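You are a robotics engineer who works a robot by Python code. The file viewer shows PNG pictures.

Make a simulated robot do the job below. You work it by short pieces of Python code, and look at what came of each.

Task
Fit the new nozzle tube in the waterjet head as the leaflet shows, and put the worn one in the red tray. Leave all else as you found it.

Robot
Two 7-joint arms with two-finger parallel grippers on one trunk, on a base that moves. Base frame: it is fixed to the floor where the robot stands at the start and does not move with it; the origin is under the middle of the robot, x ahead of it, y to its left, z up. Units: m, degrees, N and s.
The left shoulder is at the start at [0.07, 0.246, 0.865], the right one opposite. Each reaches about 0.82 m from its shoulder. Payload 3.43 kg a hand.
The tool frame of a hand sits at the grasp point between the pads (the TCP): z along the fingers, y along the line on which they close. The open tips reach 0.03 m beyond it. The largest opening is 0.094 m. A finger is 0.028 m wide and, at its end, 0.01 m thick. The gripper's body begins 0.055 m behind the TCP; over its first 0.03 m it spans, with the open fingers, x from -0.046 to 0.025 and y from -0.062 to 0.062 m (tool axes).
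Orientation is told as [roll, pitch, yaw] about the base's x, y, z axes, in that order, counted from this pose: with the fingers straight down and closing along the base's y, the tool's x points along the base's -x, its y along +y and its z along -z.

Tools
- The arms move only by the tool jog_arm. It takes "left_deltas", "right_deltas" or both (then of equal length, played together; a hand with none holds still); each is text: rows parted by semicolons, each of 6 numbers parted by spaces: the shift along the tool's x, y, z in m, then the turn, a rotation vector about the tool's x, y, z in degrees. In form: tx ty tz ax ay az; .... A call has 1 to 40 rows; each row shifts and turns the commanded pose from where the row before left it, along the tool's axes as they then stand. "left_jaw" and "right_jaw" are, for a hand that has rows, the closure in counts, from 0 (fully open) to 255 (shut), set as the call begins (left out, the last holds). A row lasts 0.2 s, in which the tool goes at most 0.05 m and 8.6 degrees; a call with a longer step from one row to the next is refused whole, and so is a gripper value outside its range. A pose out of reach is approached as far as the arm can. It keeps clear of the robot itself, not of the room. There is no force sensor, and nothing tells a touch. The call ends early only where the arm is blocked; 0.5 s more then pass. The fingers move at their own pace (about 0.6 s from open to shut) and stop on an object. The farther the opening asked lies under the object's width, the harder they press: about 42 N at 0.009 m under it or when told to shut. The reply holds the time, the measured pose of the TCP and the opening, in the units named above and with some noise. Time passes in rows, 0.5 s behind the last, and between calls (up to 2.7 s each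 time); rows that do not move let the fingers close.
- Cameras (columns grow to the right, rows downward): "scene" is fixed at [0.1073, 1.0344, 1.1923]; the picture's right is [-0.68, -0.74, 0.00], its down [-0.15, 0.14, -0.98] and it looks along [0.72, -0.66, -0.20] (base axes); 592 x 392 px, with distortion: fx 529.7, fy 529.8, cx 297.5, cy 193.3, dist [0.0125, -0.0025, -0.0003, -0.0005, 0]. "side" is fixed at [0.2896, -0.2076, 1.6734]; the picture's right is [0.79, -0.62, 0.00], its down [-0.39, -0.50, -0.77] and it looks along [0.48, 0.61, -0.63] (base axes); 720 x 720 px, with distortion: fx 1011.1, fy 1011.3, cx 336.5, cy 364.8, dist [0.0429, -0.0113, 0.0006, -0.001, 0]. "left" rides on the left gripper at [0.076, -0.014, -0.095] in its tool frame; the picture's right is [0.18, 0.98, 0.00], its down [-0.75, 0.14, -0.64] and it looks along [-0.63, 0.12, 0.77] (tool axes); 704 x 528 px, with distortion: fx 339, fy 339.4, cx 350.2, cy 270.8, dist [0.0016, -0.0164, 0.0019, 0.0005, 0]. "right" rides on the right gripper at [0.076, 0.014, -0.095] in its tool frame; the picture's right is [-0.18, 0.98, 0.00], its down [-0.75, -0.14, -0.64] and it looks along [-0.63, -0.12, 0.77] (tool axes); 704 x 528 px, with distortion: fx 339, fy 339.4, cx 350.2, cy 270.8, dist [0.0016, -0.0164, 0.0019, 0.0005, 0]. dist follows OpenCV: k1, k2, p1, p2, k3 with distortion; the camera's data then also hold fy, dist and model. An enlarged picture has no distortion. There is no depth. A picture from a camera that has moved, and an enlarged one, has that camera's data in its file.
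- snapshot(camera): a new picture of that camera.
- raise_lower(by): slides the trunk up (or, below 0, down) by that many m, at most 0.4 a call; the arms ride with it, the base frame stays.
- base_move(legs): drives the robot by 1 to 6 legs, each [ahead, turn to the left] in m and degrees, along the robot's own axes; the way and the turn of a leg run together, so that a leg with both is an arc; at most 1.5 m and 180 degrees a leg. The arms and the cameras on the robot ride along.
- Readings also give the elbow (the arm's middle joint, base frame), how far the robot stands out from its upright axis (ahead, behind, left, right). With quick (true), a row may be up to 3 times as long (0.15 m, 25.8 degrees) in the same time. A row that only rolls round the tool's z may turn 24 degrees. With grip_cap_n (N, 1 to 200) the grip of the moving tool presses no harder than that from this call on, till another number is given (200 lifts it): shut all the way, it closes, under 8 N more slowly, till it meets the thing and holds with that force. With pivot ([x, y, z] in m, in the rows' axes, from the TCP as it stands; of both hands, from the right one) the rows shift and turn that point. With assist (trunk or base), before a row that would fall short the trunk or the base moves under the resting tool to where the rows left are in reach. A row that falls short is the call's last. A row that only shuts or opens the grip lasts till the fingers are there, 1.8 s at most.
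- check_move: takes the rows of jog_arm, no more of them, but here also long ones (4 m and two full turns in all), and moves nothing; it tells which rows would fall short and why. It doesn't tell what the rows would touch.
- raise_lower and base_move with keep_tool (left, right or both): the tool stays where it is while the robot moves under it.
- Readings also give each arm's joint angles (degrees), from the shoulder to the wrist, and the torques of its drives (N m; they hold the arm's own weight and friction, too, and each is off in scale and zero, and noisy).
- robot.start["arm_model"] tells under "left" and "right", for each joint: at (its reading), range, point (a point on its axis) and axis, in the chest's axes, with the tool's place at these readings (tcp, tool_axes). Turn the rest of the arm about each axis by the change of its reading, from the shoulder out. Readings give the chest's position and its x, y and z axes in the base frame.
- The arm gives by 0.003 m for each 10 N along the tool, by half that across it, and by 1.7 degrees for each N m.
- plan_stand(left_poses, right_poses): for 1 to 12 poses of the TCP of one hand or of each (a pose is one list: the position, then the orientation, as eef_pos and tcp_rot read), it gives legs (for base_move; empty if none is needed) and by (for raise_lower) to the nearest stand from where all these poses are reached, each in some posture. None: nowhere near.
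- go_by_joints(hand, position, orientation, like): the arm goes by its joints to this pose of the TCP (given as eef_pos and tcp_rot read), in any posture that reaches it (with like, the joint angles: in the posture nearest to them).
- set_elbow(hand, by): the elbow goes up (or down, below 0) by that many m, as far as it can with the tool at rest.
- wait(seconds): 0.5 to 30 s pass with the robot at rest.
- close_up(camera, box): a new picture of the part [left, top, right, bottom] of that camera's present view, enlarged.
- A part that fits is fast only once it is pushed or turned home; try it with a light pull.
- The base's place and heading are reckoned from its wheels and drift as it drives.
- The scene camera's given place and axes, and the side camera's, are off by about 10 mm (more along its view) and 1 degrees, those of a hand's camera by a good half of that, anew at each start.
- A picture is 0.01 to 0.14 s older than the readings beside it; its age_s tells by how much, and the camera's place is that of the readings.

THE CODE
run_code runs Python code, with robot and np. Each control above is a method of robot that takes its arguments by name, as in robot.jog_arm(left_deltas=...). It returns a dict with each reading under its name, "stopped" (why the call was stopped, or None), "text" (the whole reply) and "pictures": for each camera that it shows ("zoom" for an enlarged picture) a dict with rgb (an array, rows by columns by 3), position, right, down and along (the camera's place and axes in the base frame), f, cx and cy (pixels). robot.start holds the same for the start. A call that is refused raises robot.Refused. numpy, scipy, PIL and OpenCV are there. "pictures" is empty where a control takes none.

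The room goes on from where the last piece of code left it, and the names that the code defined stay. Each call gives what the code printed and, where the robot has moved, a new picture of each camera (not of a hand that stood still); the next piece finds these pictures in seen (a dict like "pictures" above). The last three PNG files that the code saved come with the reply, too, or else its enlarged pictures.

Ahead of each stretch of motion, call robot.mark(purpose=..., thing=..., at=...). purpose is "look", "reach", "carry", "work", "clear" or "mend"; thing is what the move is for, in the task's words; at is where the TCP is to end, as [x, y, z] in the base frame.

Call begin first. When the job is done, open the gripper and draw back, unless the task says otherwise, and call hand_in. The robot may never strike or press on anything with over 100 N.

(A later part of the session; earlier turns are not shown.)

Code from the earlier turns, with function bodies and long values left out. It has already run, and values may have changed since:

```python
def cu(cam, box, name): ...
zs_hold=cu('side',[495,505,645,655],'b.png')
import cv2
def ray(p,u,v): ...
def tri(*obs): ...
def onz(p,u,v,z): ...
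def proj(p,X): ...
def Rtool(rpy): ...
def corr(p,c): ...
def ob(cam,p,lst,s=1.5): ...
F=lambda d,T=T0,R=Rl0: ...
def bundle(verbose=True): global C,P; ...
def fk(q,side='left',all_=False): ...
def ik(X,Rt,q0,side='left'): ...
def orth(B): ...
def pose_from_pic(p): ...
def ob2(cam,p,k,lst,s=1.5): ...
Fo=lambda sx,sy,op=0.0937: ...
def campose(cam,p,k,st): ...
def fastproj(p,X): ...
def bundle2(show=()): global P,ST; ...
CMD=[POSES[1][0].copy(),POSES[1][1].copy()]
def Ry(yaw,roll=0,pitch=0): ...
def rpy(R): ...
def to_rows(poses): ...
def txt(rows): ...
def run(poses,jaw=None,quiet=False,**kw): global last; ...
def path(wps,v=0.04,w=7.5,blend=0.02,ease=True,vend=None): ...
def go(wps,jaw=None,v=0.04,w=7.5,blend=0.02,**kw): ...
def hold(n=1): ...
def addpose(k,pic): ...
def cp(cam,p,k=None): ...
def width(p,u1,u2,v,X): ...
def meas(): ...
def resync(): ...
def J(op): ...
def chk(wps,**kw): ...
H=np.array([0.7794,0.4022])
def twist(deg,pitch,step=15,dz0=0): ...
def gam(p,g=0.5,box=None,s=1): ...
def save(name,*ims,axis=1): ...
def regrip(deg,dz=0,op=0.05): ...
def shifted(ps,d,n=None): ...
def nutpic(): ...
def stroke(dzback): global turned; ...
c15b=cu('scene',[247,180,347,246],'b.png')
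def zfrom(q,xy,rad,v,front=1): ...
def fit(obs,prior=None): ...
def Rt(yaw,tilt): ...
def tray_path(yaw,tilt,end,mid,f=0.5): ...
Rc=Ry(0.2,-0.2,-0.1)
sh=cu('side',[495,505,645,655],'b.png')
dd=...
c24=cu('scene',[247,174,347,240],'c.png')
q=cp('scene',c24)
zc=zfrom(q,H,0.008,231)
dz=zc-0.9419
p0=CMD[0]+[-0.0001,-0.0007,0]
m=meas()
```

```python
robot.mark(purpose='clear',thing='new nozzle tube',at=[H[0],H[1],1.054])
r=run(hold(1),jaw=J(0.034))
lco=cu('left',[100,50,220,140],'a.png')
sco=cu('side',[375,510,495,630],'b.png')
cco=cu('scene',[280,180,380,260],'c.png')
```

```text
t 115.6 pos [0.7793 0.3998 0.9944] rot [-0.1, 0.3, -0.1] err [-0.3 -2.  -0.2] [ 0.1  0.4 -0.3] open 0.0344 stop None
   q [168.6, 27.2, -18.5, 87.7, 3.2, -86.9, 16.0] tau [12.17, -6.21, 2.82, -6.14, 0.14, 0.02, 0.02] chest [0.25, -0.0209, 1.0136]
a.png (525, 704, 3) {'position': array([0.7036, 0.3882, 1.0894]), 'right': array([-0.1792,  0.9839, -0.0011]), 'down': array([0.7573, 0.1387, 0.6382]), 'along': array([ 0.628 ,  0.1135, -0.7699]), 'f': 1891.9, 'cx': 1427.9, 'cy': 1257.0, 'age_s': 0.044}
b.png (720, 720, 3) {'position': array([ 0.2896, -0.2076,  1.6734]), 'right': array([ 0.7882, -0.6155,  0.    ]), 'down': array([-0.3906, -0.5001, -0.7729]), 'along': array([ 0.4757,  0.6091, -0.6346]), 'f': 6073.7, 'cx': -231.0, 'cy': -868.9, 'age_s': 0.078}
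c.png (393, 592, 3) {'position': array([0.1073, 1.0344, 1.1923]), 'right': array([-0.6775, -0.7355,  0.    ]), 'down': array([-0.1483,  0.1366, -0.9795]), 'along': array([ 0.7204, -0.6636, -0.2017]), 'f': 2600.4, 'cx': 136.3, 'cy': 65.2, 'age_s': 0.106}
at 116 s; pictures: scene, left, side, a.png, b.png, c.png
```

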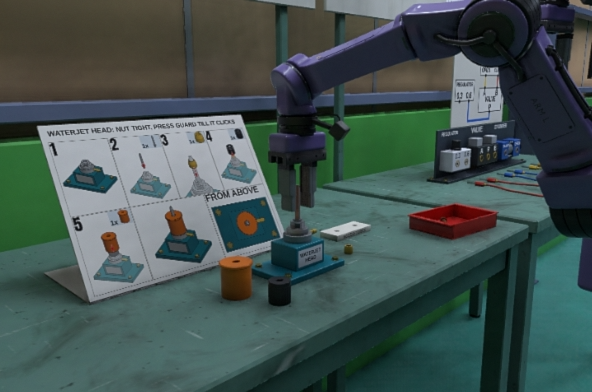

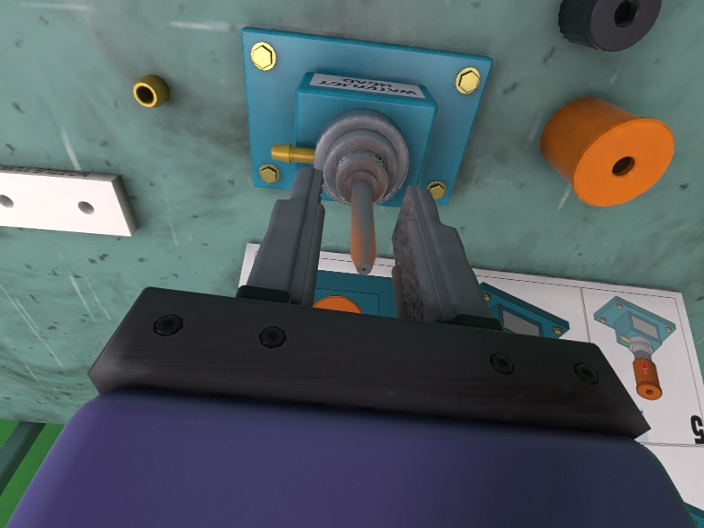

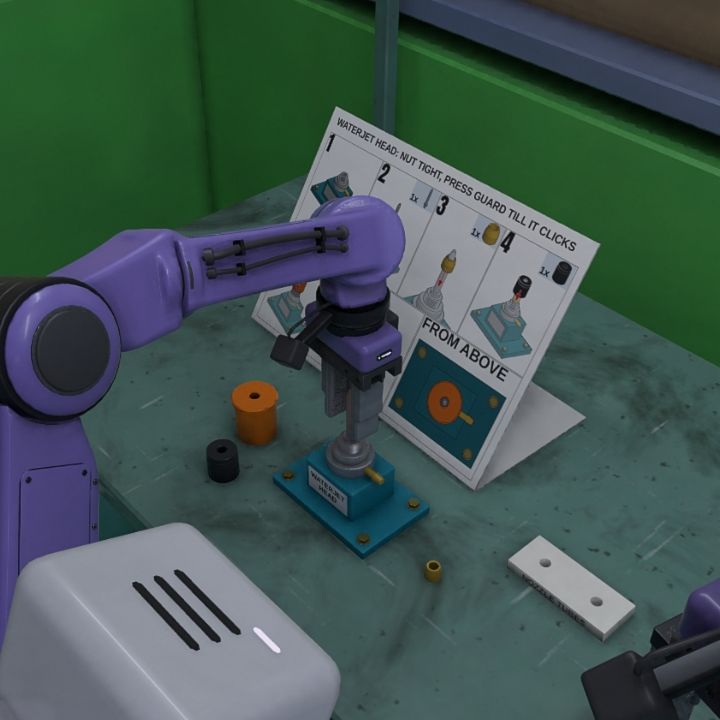

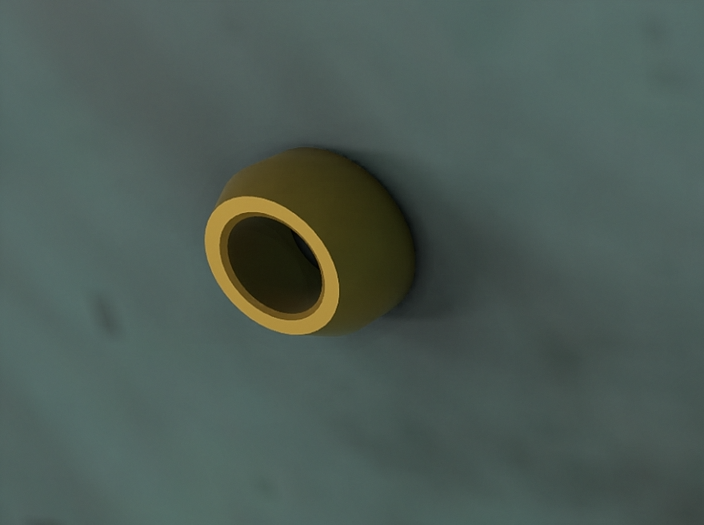

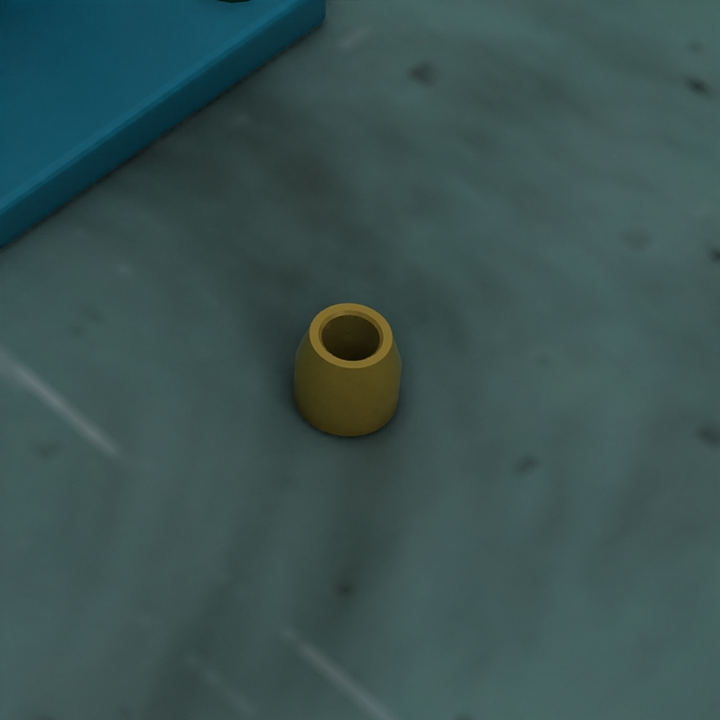

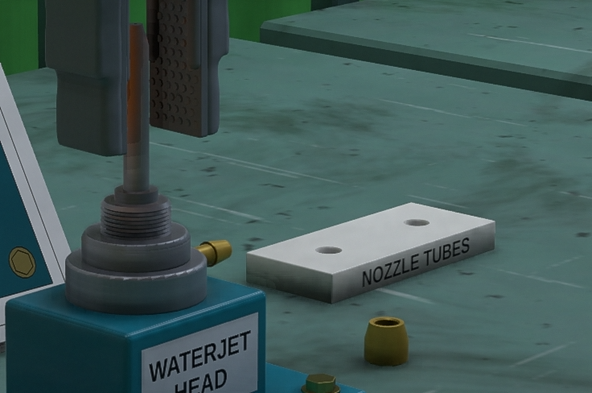

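```python
CT,e=tri((cp('side',sco),351,335.5),(cp('scene',cco),385.5,321));print(CT,e)
robot.mark(purpose='reach',thing='collet',at=[CT[0],CT[1],0.8835])
ps=path([([CMD[0][0],CMD[0][1],1.058],None),([CT[0]+.005,CT[1]+0.035,1.035],None),([CT[0],CT[1],0.96],None),([CT[0],CT[1],0.905],None)],v=0.03,blend=0.012)
print(np.array([p for p,_ in ps]))
c=robot.check_move(left_deltas=txt(to_rows(ps)))['text'];print(c)
if 'every' in c:
    r=run(ps);m=meas();print(m[0],rpy(m[1]))
    d=np.r_[CT[:2]-m[0][:2],0.8838-m[0][2]]
    if r['stopped'] is None and np.abs(d[:2]).max()<0.004:
        r=go([(CMD[0]+d,None)],v=0.012);m=meas();print(m[0],rpy(m[1]))
    lc4=cu('left',[290,150,430,255],'a.png')
    s26=cu('side',[375,490,495,610],'b.png')
    c26=cu('scene',[298,195,398,261],'c.png')
```

```text
[0.7799 0.2655 0.8662] [0.2, 0.2]
[[0.7796 0.4018 1.0042]
 [0.7796 0.4018 1.0246]
 [0.7796 0.4011 1.051 ]
 [0.7807 0.3812 1.0533]
 [0.782  0.3547 1.0473]
 [0.7834 0.3281 1.0413]
 [0.7845 0.3029 1.0336]
 [0.7833 0.2894 1.0114]
 [0.7816 0.2779 0.9867]
 [0.7801 0.2673 0.9618]
 [0.7799 0.2655 0.935 ]
 [0.7799 0.2655 0.9145]
 [0.7799 0.2655 0.905 ]]
every row is in reach
t 118.6 pos [0.7794 0.263  0.9061] rot [-0.2, 0.2, 0.0] err [-0.5 -2.5  1.1] [-0.   0.3 -0.2] open 0.0344 stop None
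   q [160.2, 14.3, -9.9, 104.1, 5.3, -63.6, 19.0] tau [14.25, -2.47, 1.47, -5.4, -0.07, 0.17, -0.07] chest [0.2499, -0.0209, 1.0142]
[0.7796 0.2633 0.9064] [-0.1569  0.1477 -0.0376]
t 119.8 pos [0.78   0.2643 0.8808] rot [-0.2, 0.2, -0.1] err [-0.1 -3.3 -1.6] [-0.   0.3 -0.3] open 0.0344 stop None
   q [157.5, 14.9, -10.1, 104.9, 3.6, -59.3, 17.5] tau [14.83, -3.13, 1.64, -4.86, -0.06, 0.19, -0.04] chest [0.25, -0.0209, 1.0142]
[0.7803 0.2648 0.8813] [-0.1669  0.1424 -0.104 ]
a.png (525, 704, 3) {'position': array([0.7047, 0.2516, 0.977 ]), 'right': array([-0.1809,  0.9834, -0.003 ]), 'down': array([0.7547, 0.1408, 0.6409]), 'along': array([ 0.6307,  0.1137, -0.7677]), 'f': 1692.4, 'cx': 303.0, 'cy': 603.7, 'age_s': 0.045}
b.png (720, 720, 3) {'position': array([ 0.2896, -0.2076,  1.6734]), 'right': array([ 0.7882, -0.6155,  0.    ]), 'down': array([-0.3906, -0.5001, -0.7729]), 'along': array([ 0.4757,  0.6091, -0.6346]), 'f': 6073.7, 'cx': -231.0, 'cy': -749.6, 'age_s': 0.112}
c.png (393, 592, 3) {'position': array([0.1073, 1.0344, 1.1923]), 'right': array([-0.6775, -0.7355,  0.    ]), 'down': array([-0.1483,  0.1366, -0.9795]), 'along': array([ 0.7204, -0.6636, -0.2017]), 'f': 3135.6, 'cx': -3.0, 'cy': -9.3, 'age_s': 0.074}
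at 120 s; pictures: scene, left, side, a.png, b.png, c.png
```

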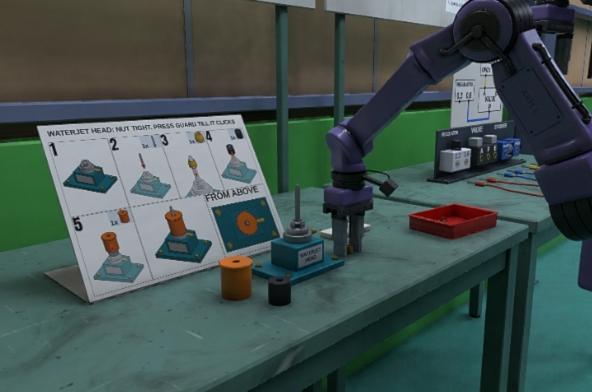

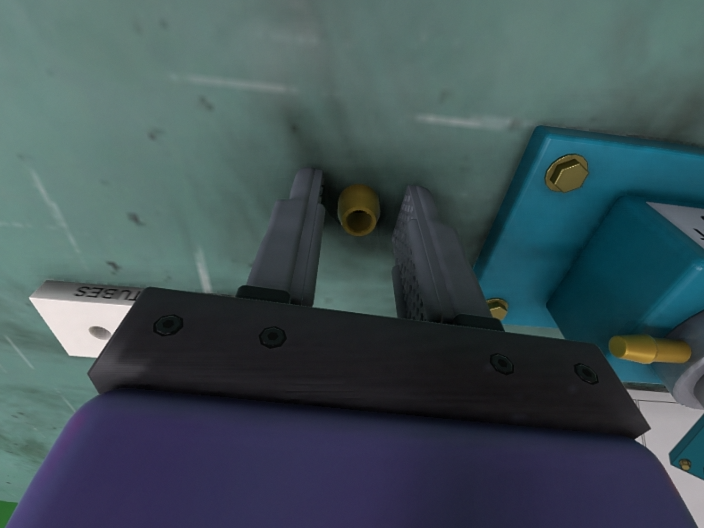

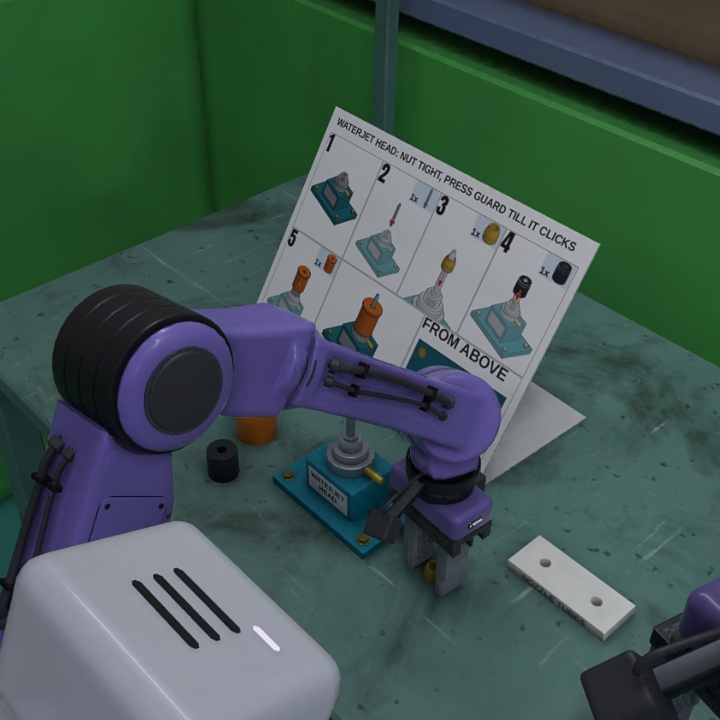

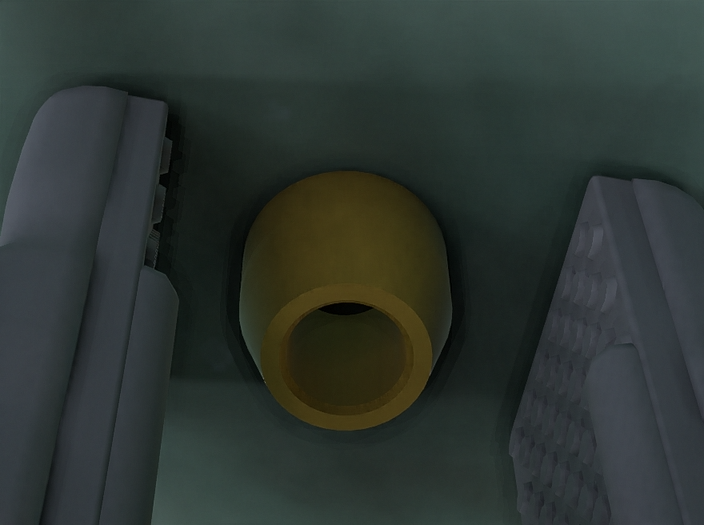

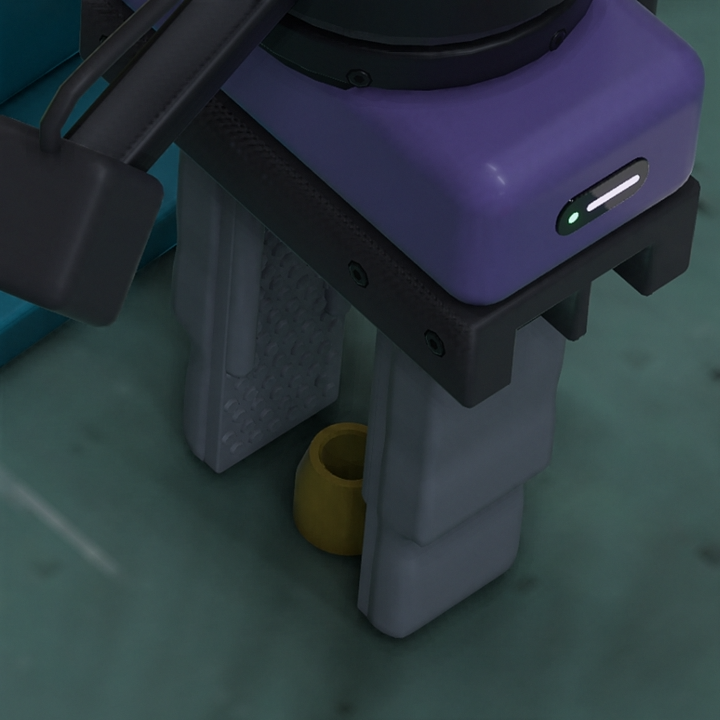

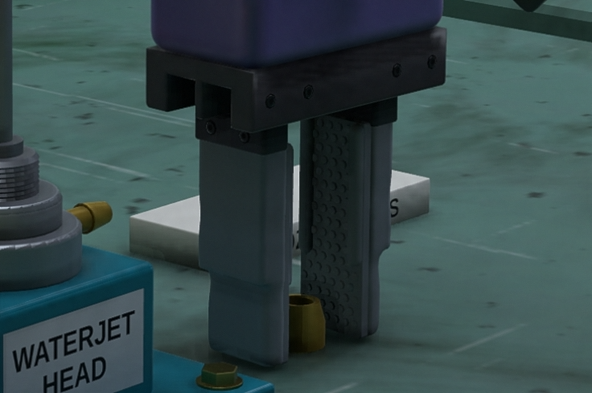

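```python
r=run([(CMD[0]+[0,-0.0003,0.0012],CMD[1])]*6,jaw=255,grip_cap_n=22)
CG2=meas();print(CG2[0])
lc5=cu('left',[290,150,430,255],'a.png')
robot.mark(purpose='carry',thing='collet',at=[H[0],H[1],0.978])
ps=path([([CMD[0][0],CMD[0][1],0.96],None),([0.785,0.31,1.06],None),([H[0]+.0002,H[1]+.0005,1.062],None),([H[0]+.0002,H[1]+.0005,1.045],None)],v=0.03,blend=0.015)
print(np.array([p for p,_ in ps]))
c=robot.check_move(left_deltas=txt(to_rows(ps)))['text'];print(c)
if 'every' in c:
    r=run(ps);m=meas();print(m[0],rpy(m[1]))
    l27=cu('left',[290,130,430,235],'a.png')
    s27=cu('side',[290,330,410,450],'b.png')
    c27=cu('scene',[247,150,347,216],'c.png')
```

```text
t 121.0 pos [0.7794 0.2663 0.8825] rot [-0.2, 0.2, -0.1] err [-0.7 -1.  -1.1] [-0.   0.3 -0.3] open 0.0169 stop None
   q [157.7, 15.0, -10.2, 104.9, 3.7, -59.5, 17.5] tau [15.33, -2.62, 1.29, -5.12, 0.01, 0.0, -0.02] chest [0.2499, -0.0209, 1.0142]
[0.7799 0.2666 0.883 ]
a.png (525, 704, 3) {'position': array([0.7046, 0.2533, 0.9787]), 'right': array([-0.1802,  0.9836, -0.0026]), 'down': array([0.7551, 0.14  , 0.6406]), 'along': array([ 0.6305,  0.1134, -0.7679]), 'f': 1692.4, 'cx': 303.0, 'cy': 603.7, 'age_s': 0.034}
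[[0.7801 0.2673 0.8937]
 [0.7801 0.2673 0.9154]
 [0.7801 0.2673 0.9443]
 [0.7807 0.2726 0.9722]
 [0.782  0.2839 0.9988]
 [0.7833 0.2952 1.0254]
 [0.7845 0.307  1.0514]
 [0.7838 0.3301 1.0604]
 [0.7821 0.359  1.0611]
 [0.7805 0.3879 1.0617]
 [0.7796 0.4026 1.055 ]
 [0.7796 0.4027 1.045 ]]
every row is in reach
t 123.9 pos [0.7809 0.4009 1.0446] rot [-0.1, 0.2, -0.1] err [ 1.3 -1.8 -0.4] [ 0.1  0.3 -0.3] open 0.0169 stop None
   q [168.5, 23.1, -19.7, 81.4, 11.6, -95.6, 16.0] tau [12.49, -6.12, 2.35, -6.36, -0.03, 0.18, -0.06] chest [0.25, -0.021, 1.0142]
[0.7815 0.4017 1.0443] [-0.1014  0.1742 -0.0539]
a.png (525, 704, 3) {'position': array([0.7063, 0.3886, 1.1392]), 'right': array([-0.1827,  0.9832, -0.0023]), 'down': array([0.7551, 0.1417, 0.6401]), 'along': array([ 0.6296,  0.1152, -0.7683]), 'f': 1689.5, 'cx': 303.1, 'cy': 702.9, 'age_s': 0.046}
b.png (720, 720, 3) {'position': array([ 0.2896, -0.2076,  1.6734]), 'right': array([ 0.7882, -0.6155,  0.    ]), 'down': array([-0.3906, -0.5001, -0.7729]), 'along': array([ 0.4757,  0.6091, -0.6346]), 'f': 6069.4, 'cx': 278.9, 'cy': 208.6, 'age_s': 0.08}
c.png (393, 592, 3) {'position': array([0.1073, 1.0344, 1.1923]), 'right': array([-0.6775, -0.7355,  0.    ]), 'down': array([-0.1483,  0.1366, -0.9795]), 'along': array([ 0.7204, -0.6636, -0.2017]), 'f': 3138.2, 'cx': 298.8, 'cy': 257.3, 'age_s': 0.109}
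at 124 s; pictures: scene, left, side, a.png, b.png, c.png
```

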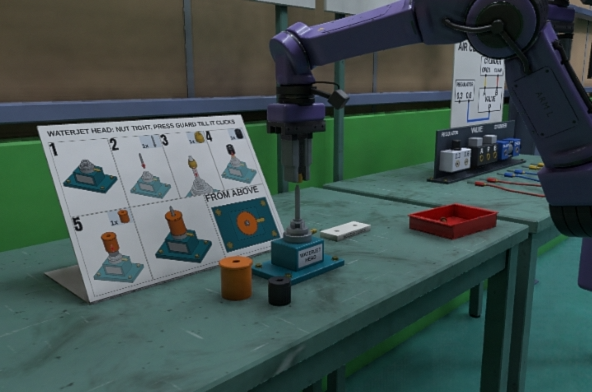

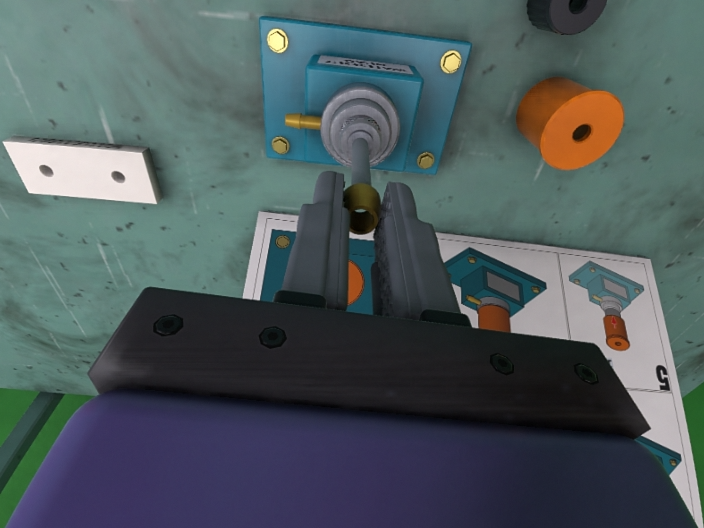

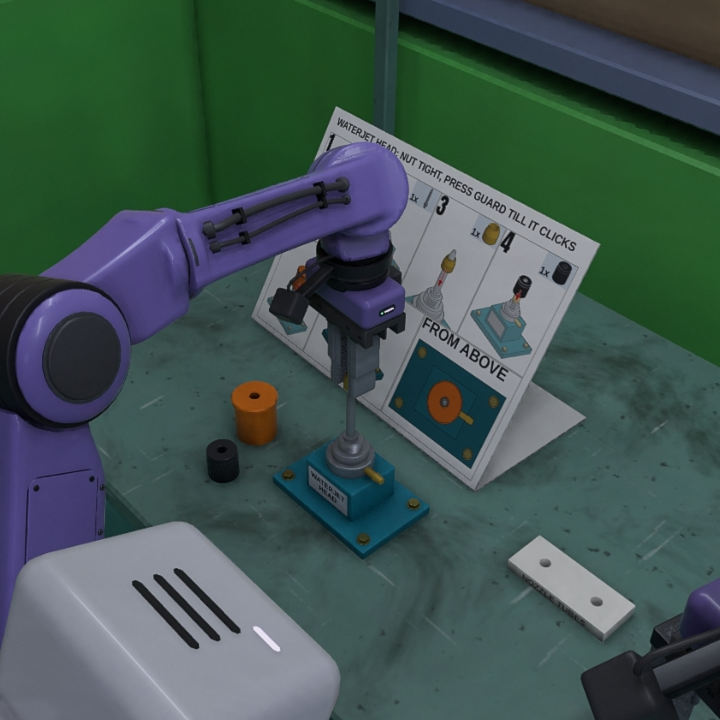

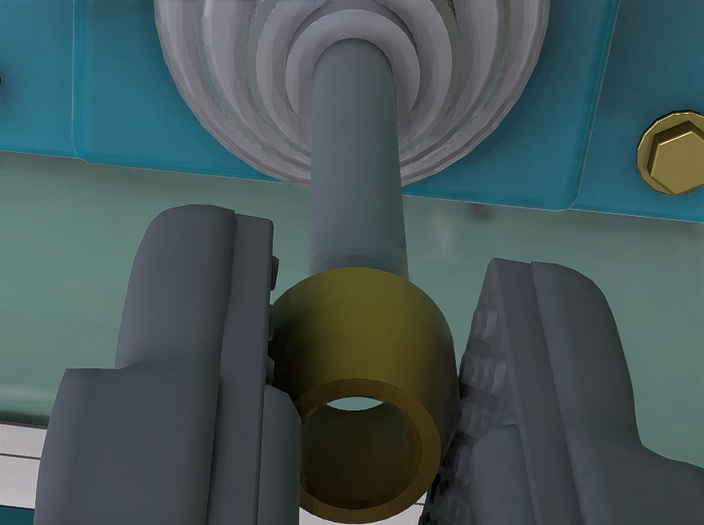

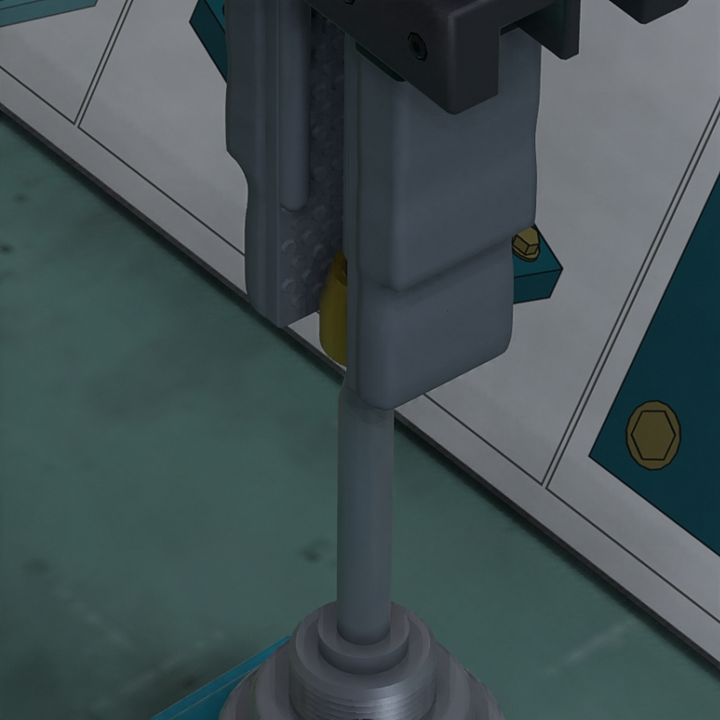

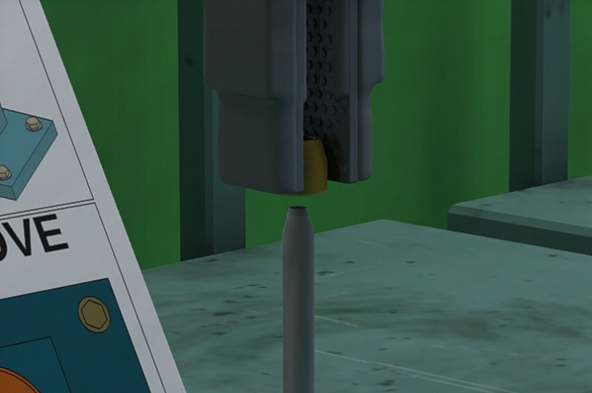

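```python
p0=CMD[0]+[-0.0009,0.0007,0]
r=run([(p0-[0,0,z],CMD[1]) for z in (0.001,0.003,0.006,0.010,0.014,0.019,0.025,0.03)])
m=meas();print(m[0],rpy(m[1]))
l28=cu('left',[290,150,430,255],'a.png')
s28=cu('side',[290,350,410,470],'b.png')
c28=cu('scene',[247,170,347,236],'c.png')
```

```text
t 125.9 pos [0.7798 0.4025 1.0139] rot [-0.2, 0.2, -0.1] err [ 1.1 -0.9 -1.1] [-0.   0.3 -0.3] open 0.0169 stop None
   q [168.4, 24.9, -19.8, 85.2, 7.4, -89.9, 14.9] tau [13.58, -6.59, 2.36, -5.66, -0.07, 0.18, -0.06] chest [0.25, -0.0207, 1.0142]
[0.7801 0.4029 1.0145] [-0.1446  0.1496 -0.1236]
a.png (525, 704, 3) {'position': array([0.7046, 0.3897, 1.1103]), 'right': array([-0.1802,  0.9836, -0.0022]), 'down': array([0.7549, 0.1398, 0.6407]), 'along': array([ 0.6306,  0.1139, -0.7677]), 'f': 1692.4, 'cx': 303.0, 'cy': 603.7, 'age_s': 0.038}
b.png (720, 720, 3) {'position': array([ 0.2896, -0.2076,  1.6734]), 'right': array([ 0.7882, -0.6155,  0.    ]), 'down': array([-0.3906, -0.5001, -0.7729]), 'along': array([ 0.4757,  0.6091, -0.6346]), 'f': 6069.4, 'cx': 278.9, 'cy': 88.9, 'age_s': 0.105}
c.png (393, 592, 3) {'position': array([0.1073, 1.0344, 1.1923]), 'right': array([-0.6775, -0.7355,  0.    ]), 'down': array([-0.1483,  0.1366, -0.9795]), 'along': array([ 0.7204, -0.6636, -0.2017]), 'f': 3138.2, 'cx': 298.8, 'cy': 138.5, 'age_s': 0.067}
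at 126 s; pictures: scene, left, side, a.png, b.png, c.png
```

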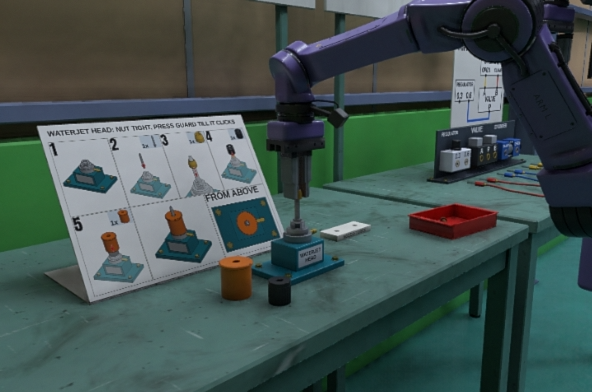

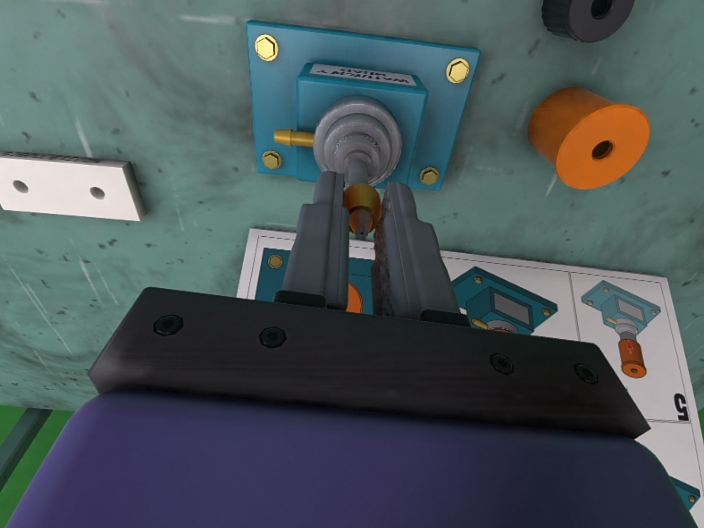

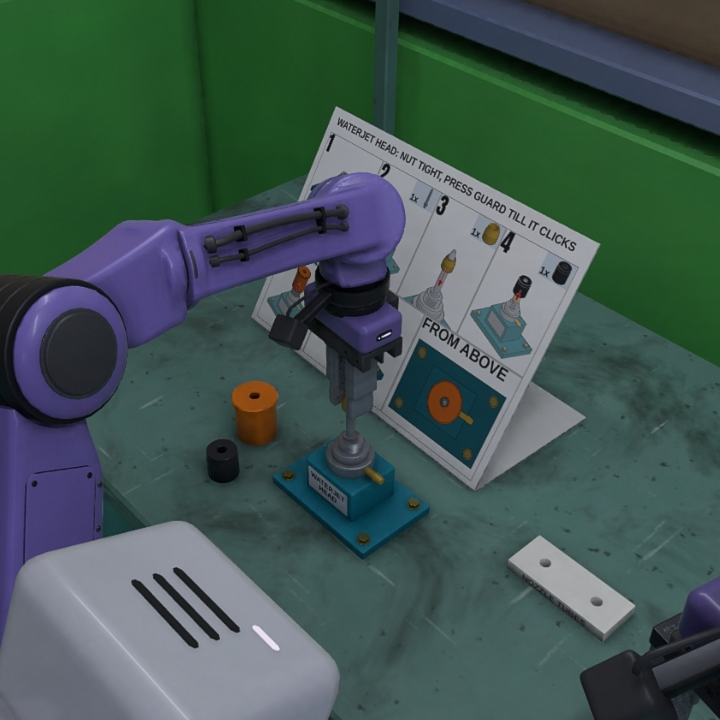

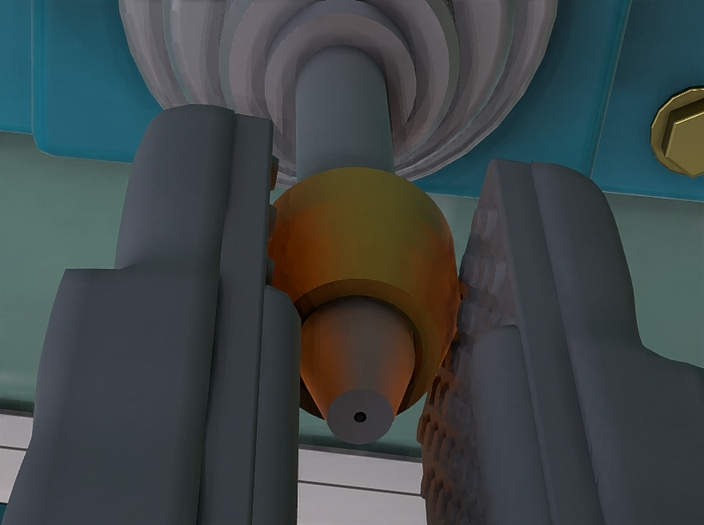

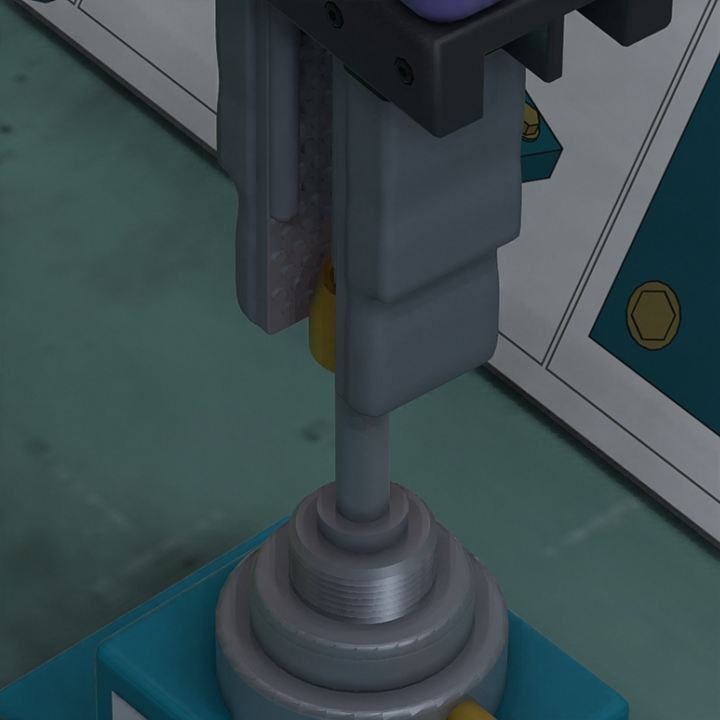

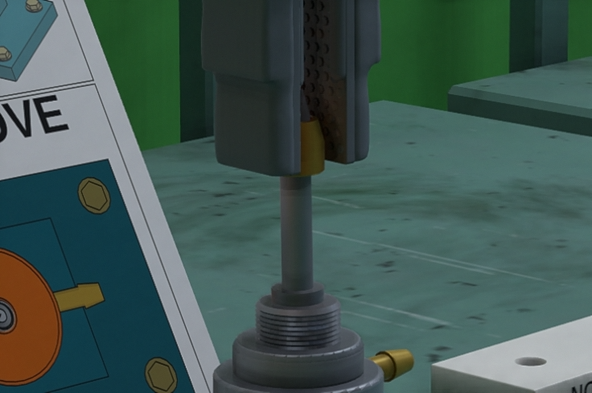

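```python
zb=zfrom(cp('scene',c28),H,0.008,177);print(zb)
dz=zb-0.9459
p0=CMD[0]+[-0.0004,-0.0008,0]
r=run([(p0-[0,0,z],CMD[1]) for z in (0.003,0.009,0.016,0.023,0.029,dz-0.004,dz-0.001,dz+0.0008)])
m=meas();print(m[0],rpy(m[1]))
robot.mark(purpose='clear',thing='collet',at=[H[0],H[1],1.055])
c29=cu('scene',[247,180,347,246],'c.png')
l29=cu('left',[290,150,430,255],'a.png')
```

```text
0.9816942974289702
t 127.6 pos [0.7803 0.4014 0.9788] rot [-0.1, 0.0, -0.3] err [ 2.  -1.2  0.4] [ 0.1  0.1 -0.5] open 0.0169 stop None
   q [167.1, 25.8, -20.4, 89.3, 3.9, -82.7, 12.8] tau [12.53, -6.57, 2.34, -4.33, 0.28, -0.14, -0.06] chest [0.2501, -0.0208, 1.0143]
[0.7802 0.4022 0.9787] [-0.0193  0.012  -0.1753]
c.png (393, 592, 3) {'position': array([0.1073, 1.0344, 1.1923]), 'right': array([-0.6775, -0.7355,  0.    ]), 'down': array([-0.1483,  0.1366, -0.9795]), 'along': array([ 0.7204, -0.6636, -0.2017]), 'f': 3138.2, 'cx': 298.8, 'cy': 79.5, 'age_s': 0.091}
a.png (525, 704, 3) {'position': array([0.7042, 0.3889, 1.0736]), 'right': array([-0.1819,  0.9833,  0.0002]), 'down': array([0.7539, 0.1394, 0.6422]), 'along': array([ 0.6314,  0.1169, -0.7666]), 'f': 1692.4, 'cx': 303.0, 'cy': 603.7, 'age_s': 0.029}
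at 128 s; pictures: scene, left, side, c.png, a.png
```

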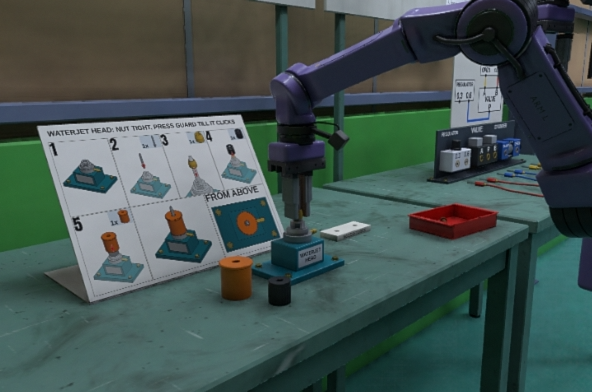

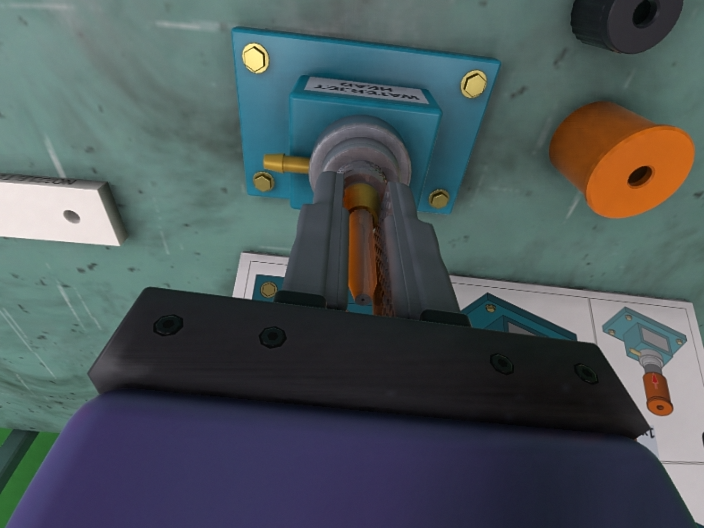

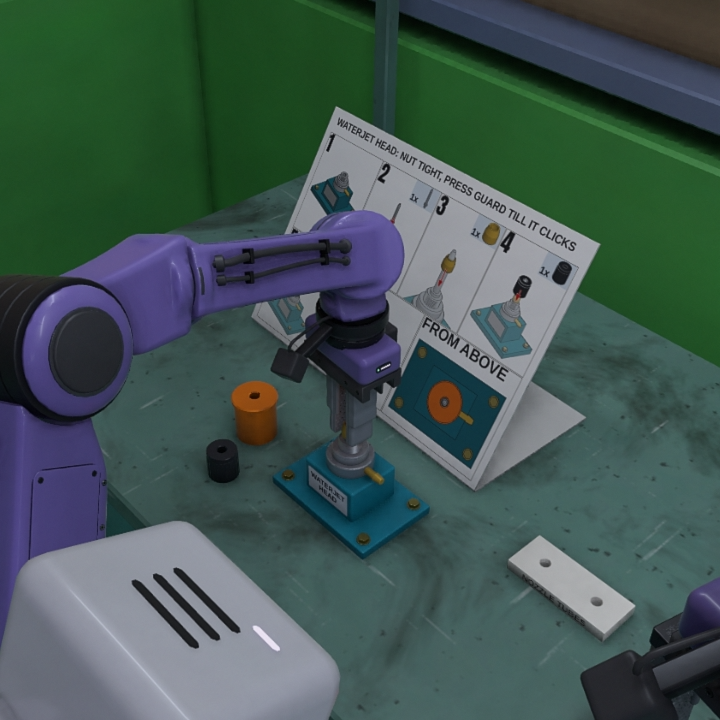

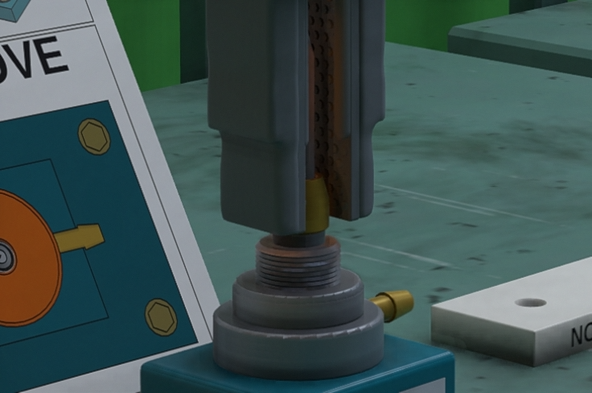

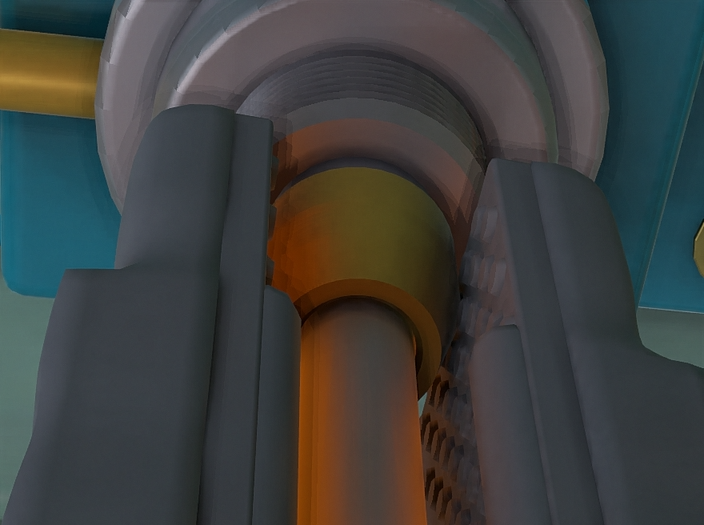

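```python
r=run(hold(1),jaw=J(0.054),grip_cap_n=200)
sno=cu('side',[180,370,300,490],'b.png')
cno=cu('scene',[208,245,308,311],'c.png')
c30=cu('scene',[247,180,347,246],'a.png')
```

```text
t 128.2 pos [0.7801 0.4006 0.9752] rot [0.0, 0.0, -0.3] err [ 1.8 -2.  -3.2] [ 0.2  0.1 -0.5] open 0.0538 stop None
   q [167.2, 25.7, -20.5, 89.7, 3.7, -82.2, 12.7] tau [13.19, -6.53, 2.68, -5.94, 0.11, -0.02, 0.05] chest [0.2499, -0.0209, 1.0142]
b.png (720, 720, 3) {'position': array([ 0.2896, -0.2076,  1.6734]), 'right': array([ 0.7882, -0.6155,  0.    ]), 'down': array([-0.3906, -0.5001, -0.7729]), 'along': array([ 0.4757,  0.6091, -0.6346]), 'f': 6073.7, 'cx': 938.8, 'cy': -31.4, 'age_s': 0.065}
c.png (393, 592, 3) {'position': array([0.1073, 1.0344, 1.1923]), 'right': array([-0.6775, -0.7355,  0.    ]), 'down': array([-0.1483,  0.1366, -0.9795]), 'along': array([ 0.7204, -0.6636, -0.2017]), 'f': 3138.2, 'cx': 529.6, 'cy': -305.3, 'age_s': 0.094}
a.png (393, 592, 3) {'position': array([0.1073, 1.0344, 1.1923]), 'right': array([-0.6775, -0.7355,  0.    ]), 'down': array([-0.1483,  0.1366, -0.9795]), 'along': array([ 0.7204, -0.6636, -0.2017]), 'f': 3138.2, 'cx': 298.8, 'cy': 79.5, 'age_s': 0.094}
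at 128 s; pictures: scene, left, side, b.png, c.png, a.png
```

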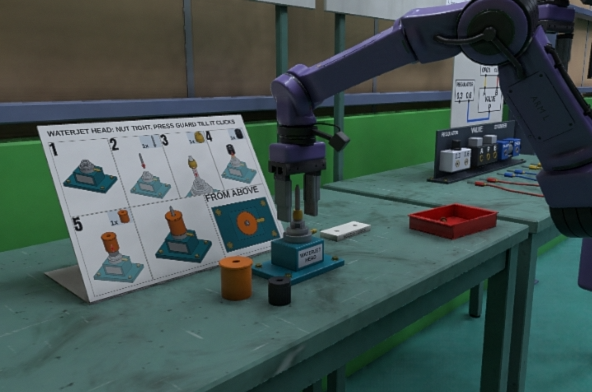

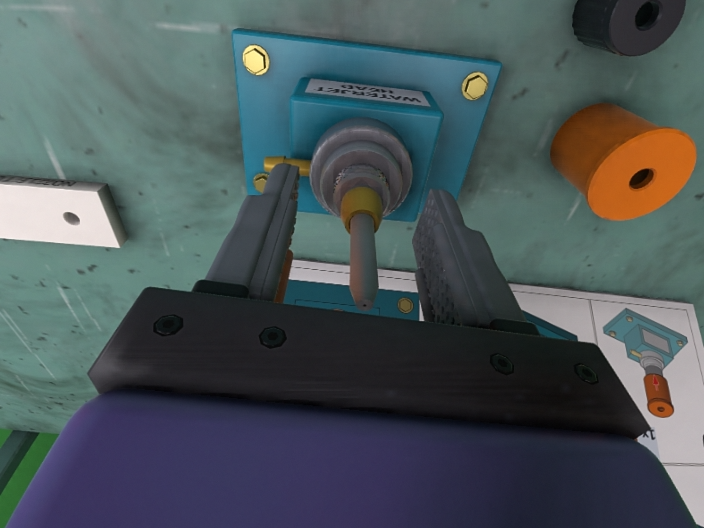

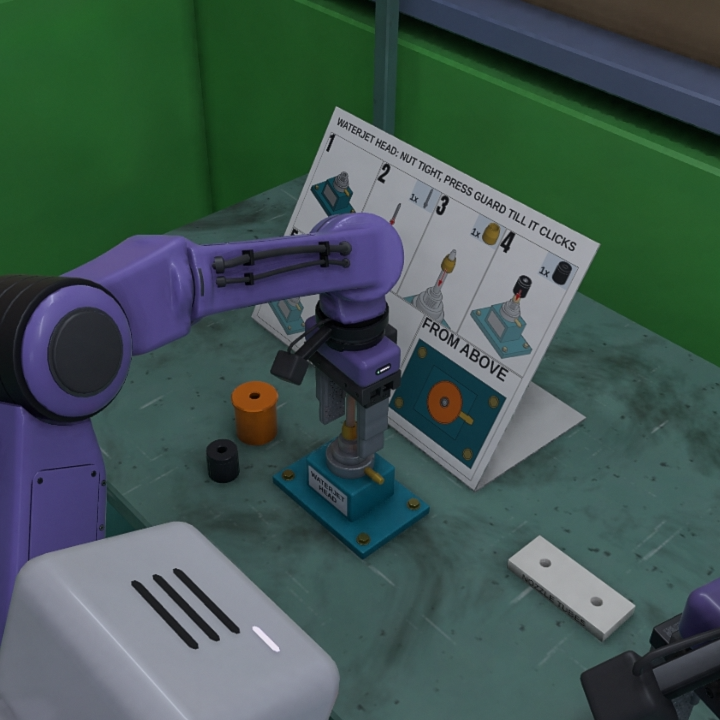

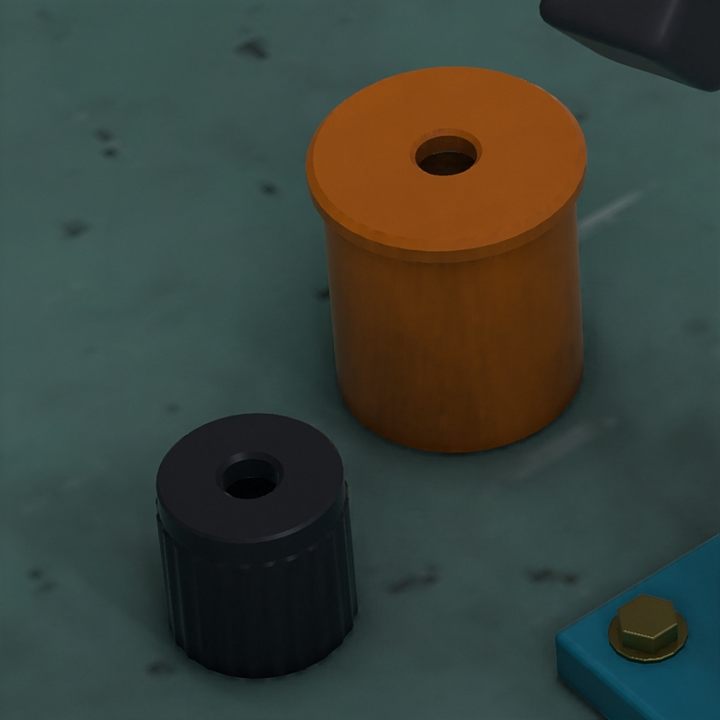

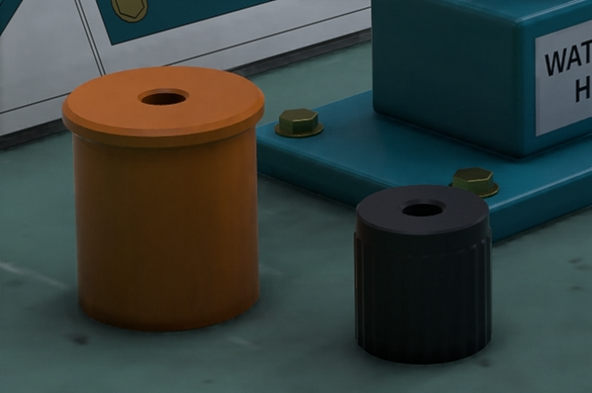

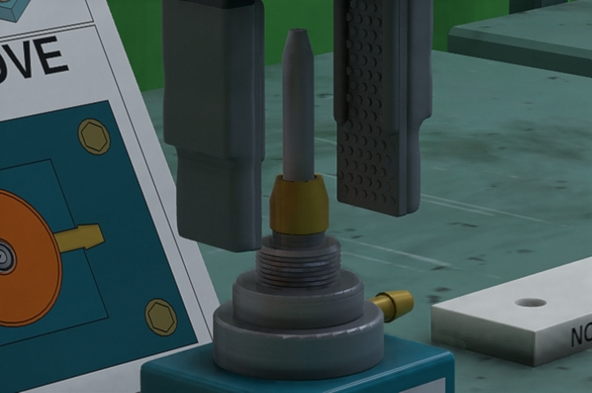

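```python
NT,e=tri((cp('side',sno),250,475),(cp('scene',cno),423,208));print(NT,e)
GT,e=tri((cp('side',sno),446.5,152),(cp('scene',cno),163.5,97));print(GT,e)
robot.mark(purpose='reach',thing='nut',at=[NT[0],NT[1],0.8875])
ps=path([([CMD[0][0],CMD[0][1],1.06],None),([NT[0]+.015,NT[1]-0.02,1.03],Rc),([NT[0],NT[1],0.96],None),([NT[0],NT[1],0.925],None)],v=0.03,blend=0.012)
print(np.array([p for p,_ in ps]))
c=robot.check_move(left_deltas=txt(to_rows(ps)))['text'];print(c)
if 'every' in c:
    r=run(ps);m=meas();print(m[0],rpy(m[1]))
    d=np.r_[NT[:2]-m[0][:2],0.8878-m[0][2]]
    if r['stopped'] is None and np.abs(d[:2]).max()<0.005:
        r=go([(CMD[0]+d,None)],v=0.015);m=meas();print(m[0],rpy(m[1]))
    ln2=cu('left',[290,180,430,285],'a.png')
```

```text
[0.6906 0.5204 0.8859] [0.1, 0.1]
[0.7581 0.5537 0.9068] [0.0, 0.0]
[[0.7783 0.4026 0.9883]
 [0.7783 0.4026 1.0095]
 [0.7783 0.4026 1.0377]
 [0.7744 0.4079 1.0576]
 [0.7585 0.4293 1.0518]
 [0.7421 0.4513 1.0451]
 [0.7257 0.4733 1.0383]
 [0.7096 0.495  1.0311]
 [0.7012 0.5063 1.0095]
 [0.6955 0.5139 0.9829]
 [0.6909 0.52   0.956 ]
 [0.6906 0.5204 0.9349]
 [0.6906 0.5204 0.925 ]]
every row is in reach
t 131.4 pos [0.6913 0.5221 0.926 ] rot [-0.1, 0.0, -0.3] err [0.7 1.7 1. ] [ 0.1  0.1 -0.5] open 0.0538 stop None
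   q [155.2, 13.9, -54.8, 95.2, 34.1, -70.7, -33.8] tau [12.0, -7.12, -1.38, -5.44, -0.06, 0.17, 0.01] chest [0.25, -0.021, 1.0143]
[0.6909 0.5215 0.9259] [-0.0605 -0.0292 -0.2166]
t 132.8 pos [0.6901 0.5197 0.8868] rot [0.0, 0.0, -0.3] err [-0.2  0.4 -0.1] [ 0.2  0.1 -0.5] open 0.0538 stop None
   q [152.3, 15.4, -53.6, 97.7, 34.1, -64.2, -37.4] tau [11.59, -7.31, -1.23, -4.96, 0.13, 0.17, -0.08] chest [0.2502, -0.0208, 1.0134]
[0.6904 0.519  0.8868] [ 0.0119  0.0116 -0.2265]
a.png (525, 704, 3) {'position': array([0.6147, 0.5044, 0.9819]), 'right': array([-0.1802,  0.9837, -0.0005]), 'down': array([0.7541, 0.1384, 0.642 ]), 'along': array([ 0.6317,  0.1153, -0.7667]), 'f': 1693.8, 'cx': 303.0, 'cy': 453.7, 'age_s': 0.035}
at 133 s; pictures: scene, left, side, a.png
```

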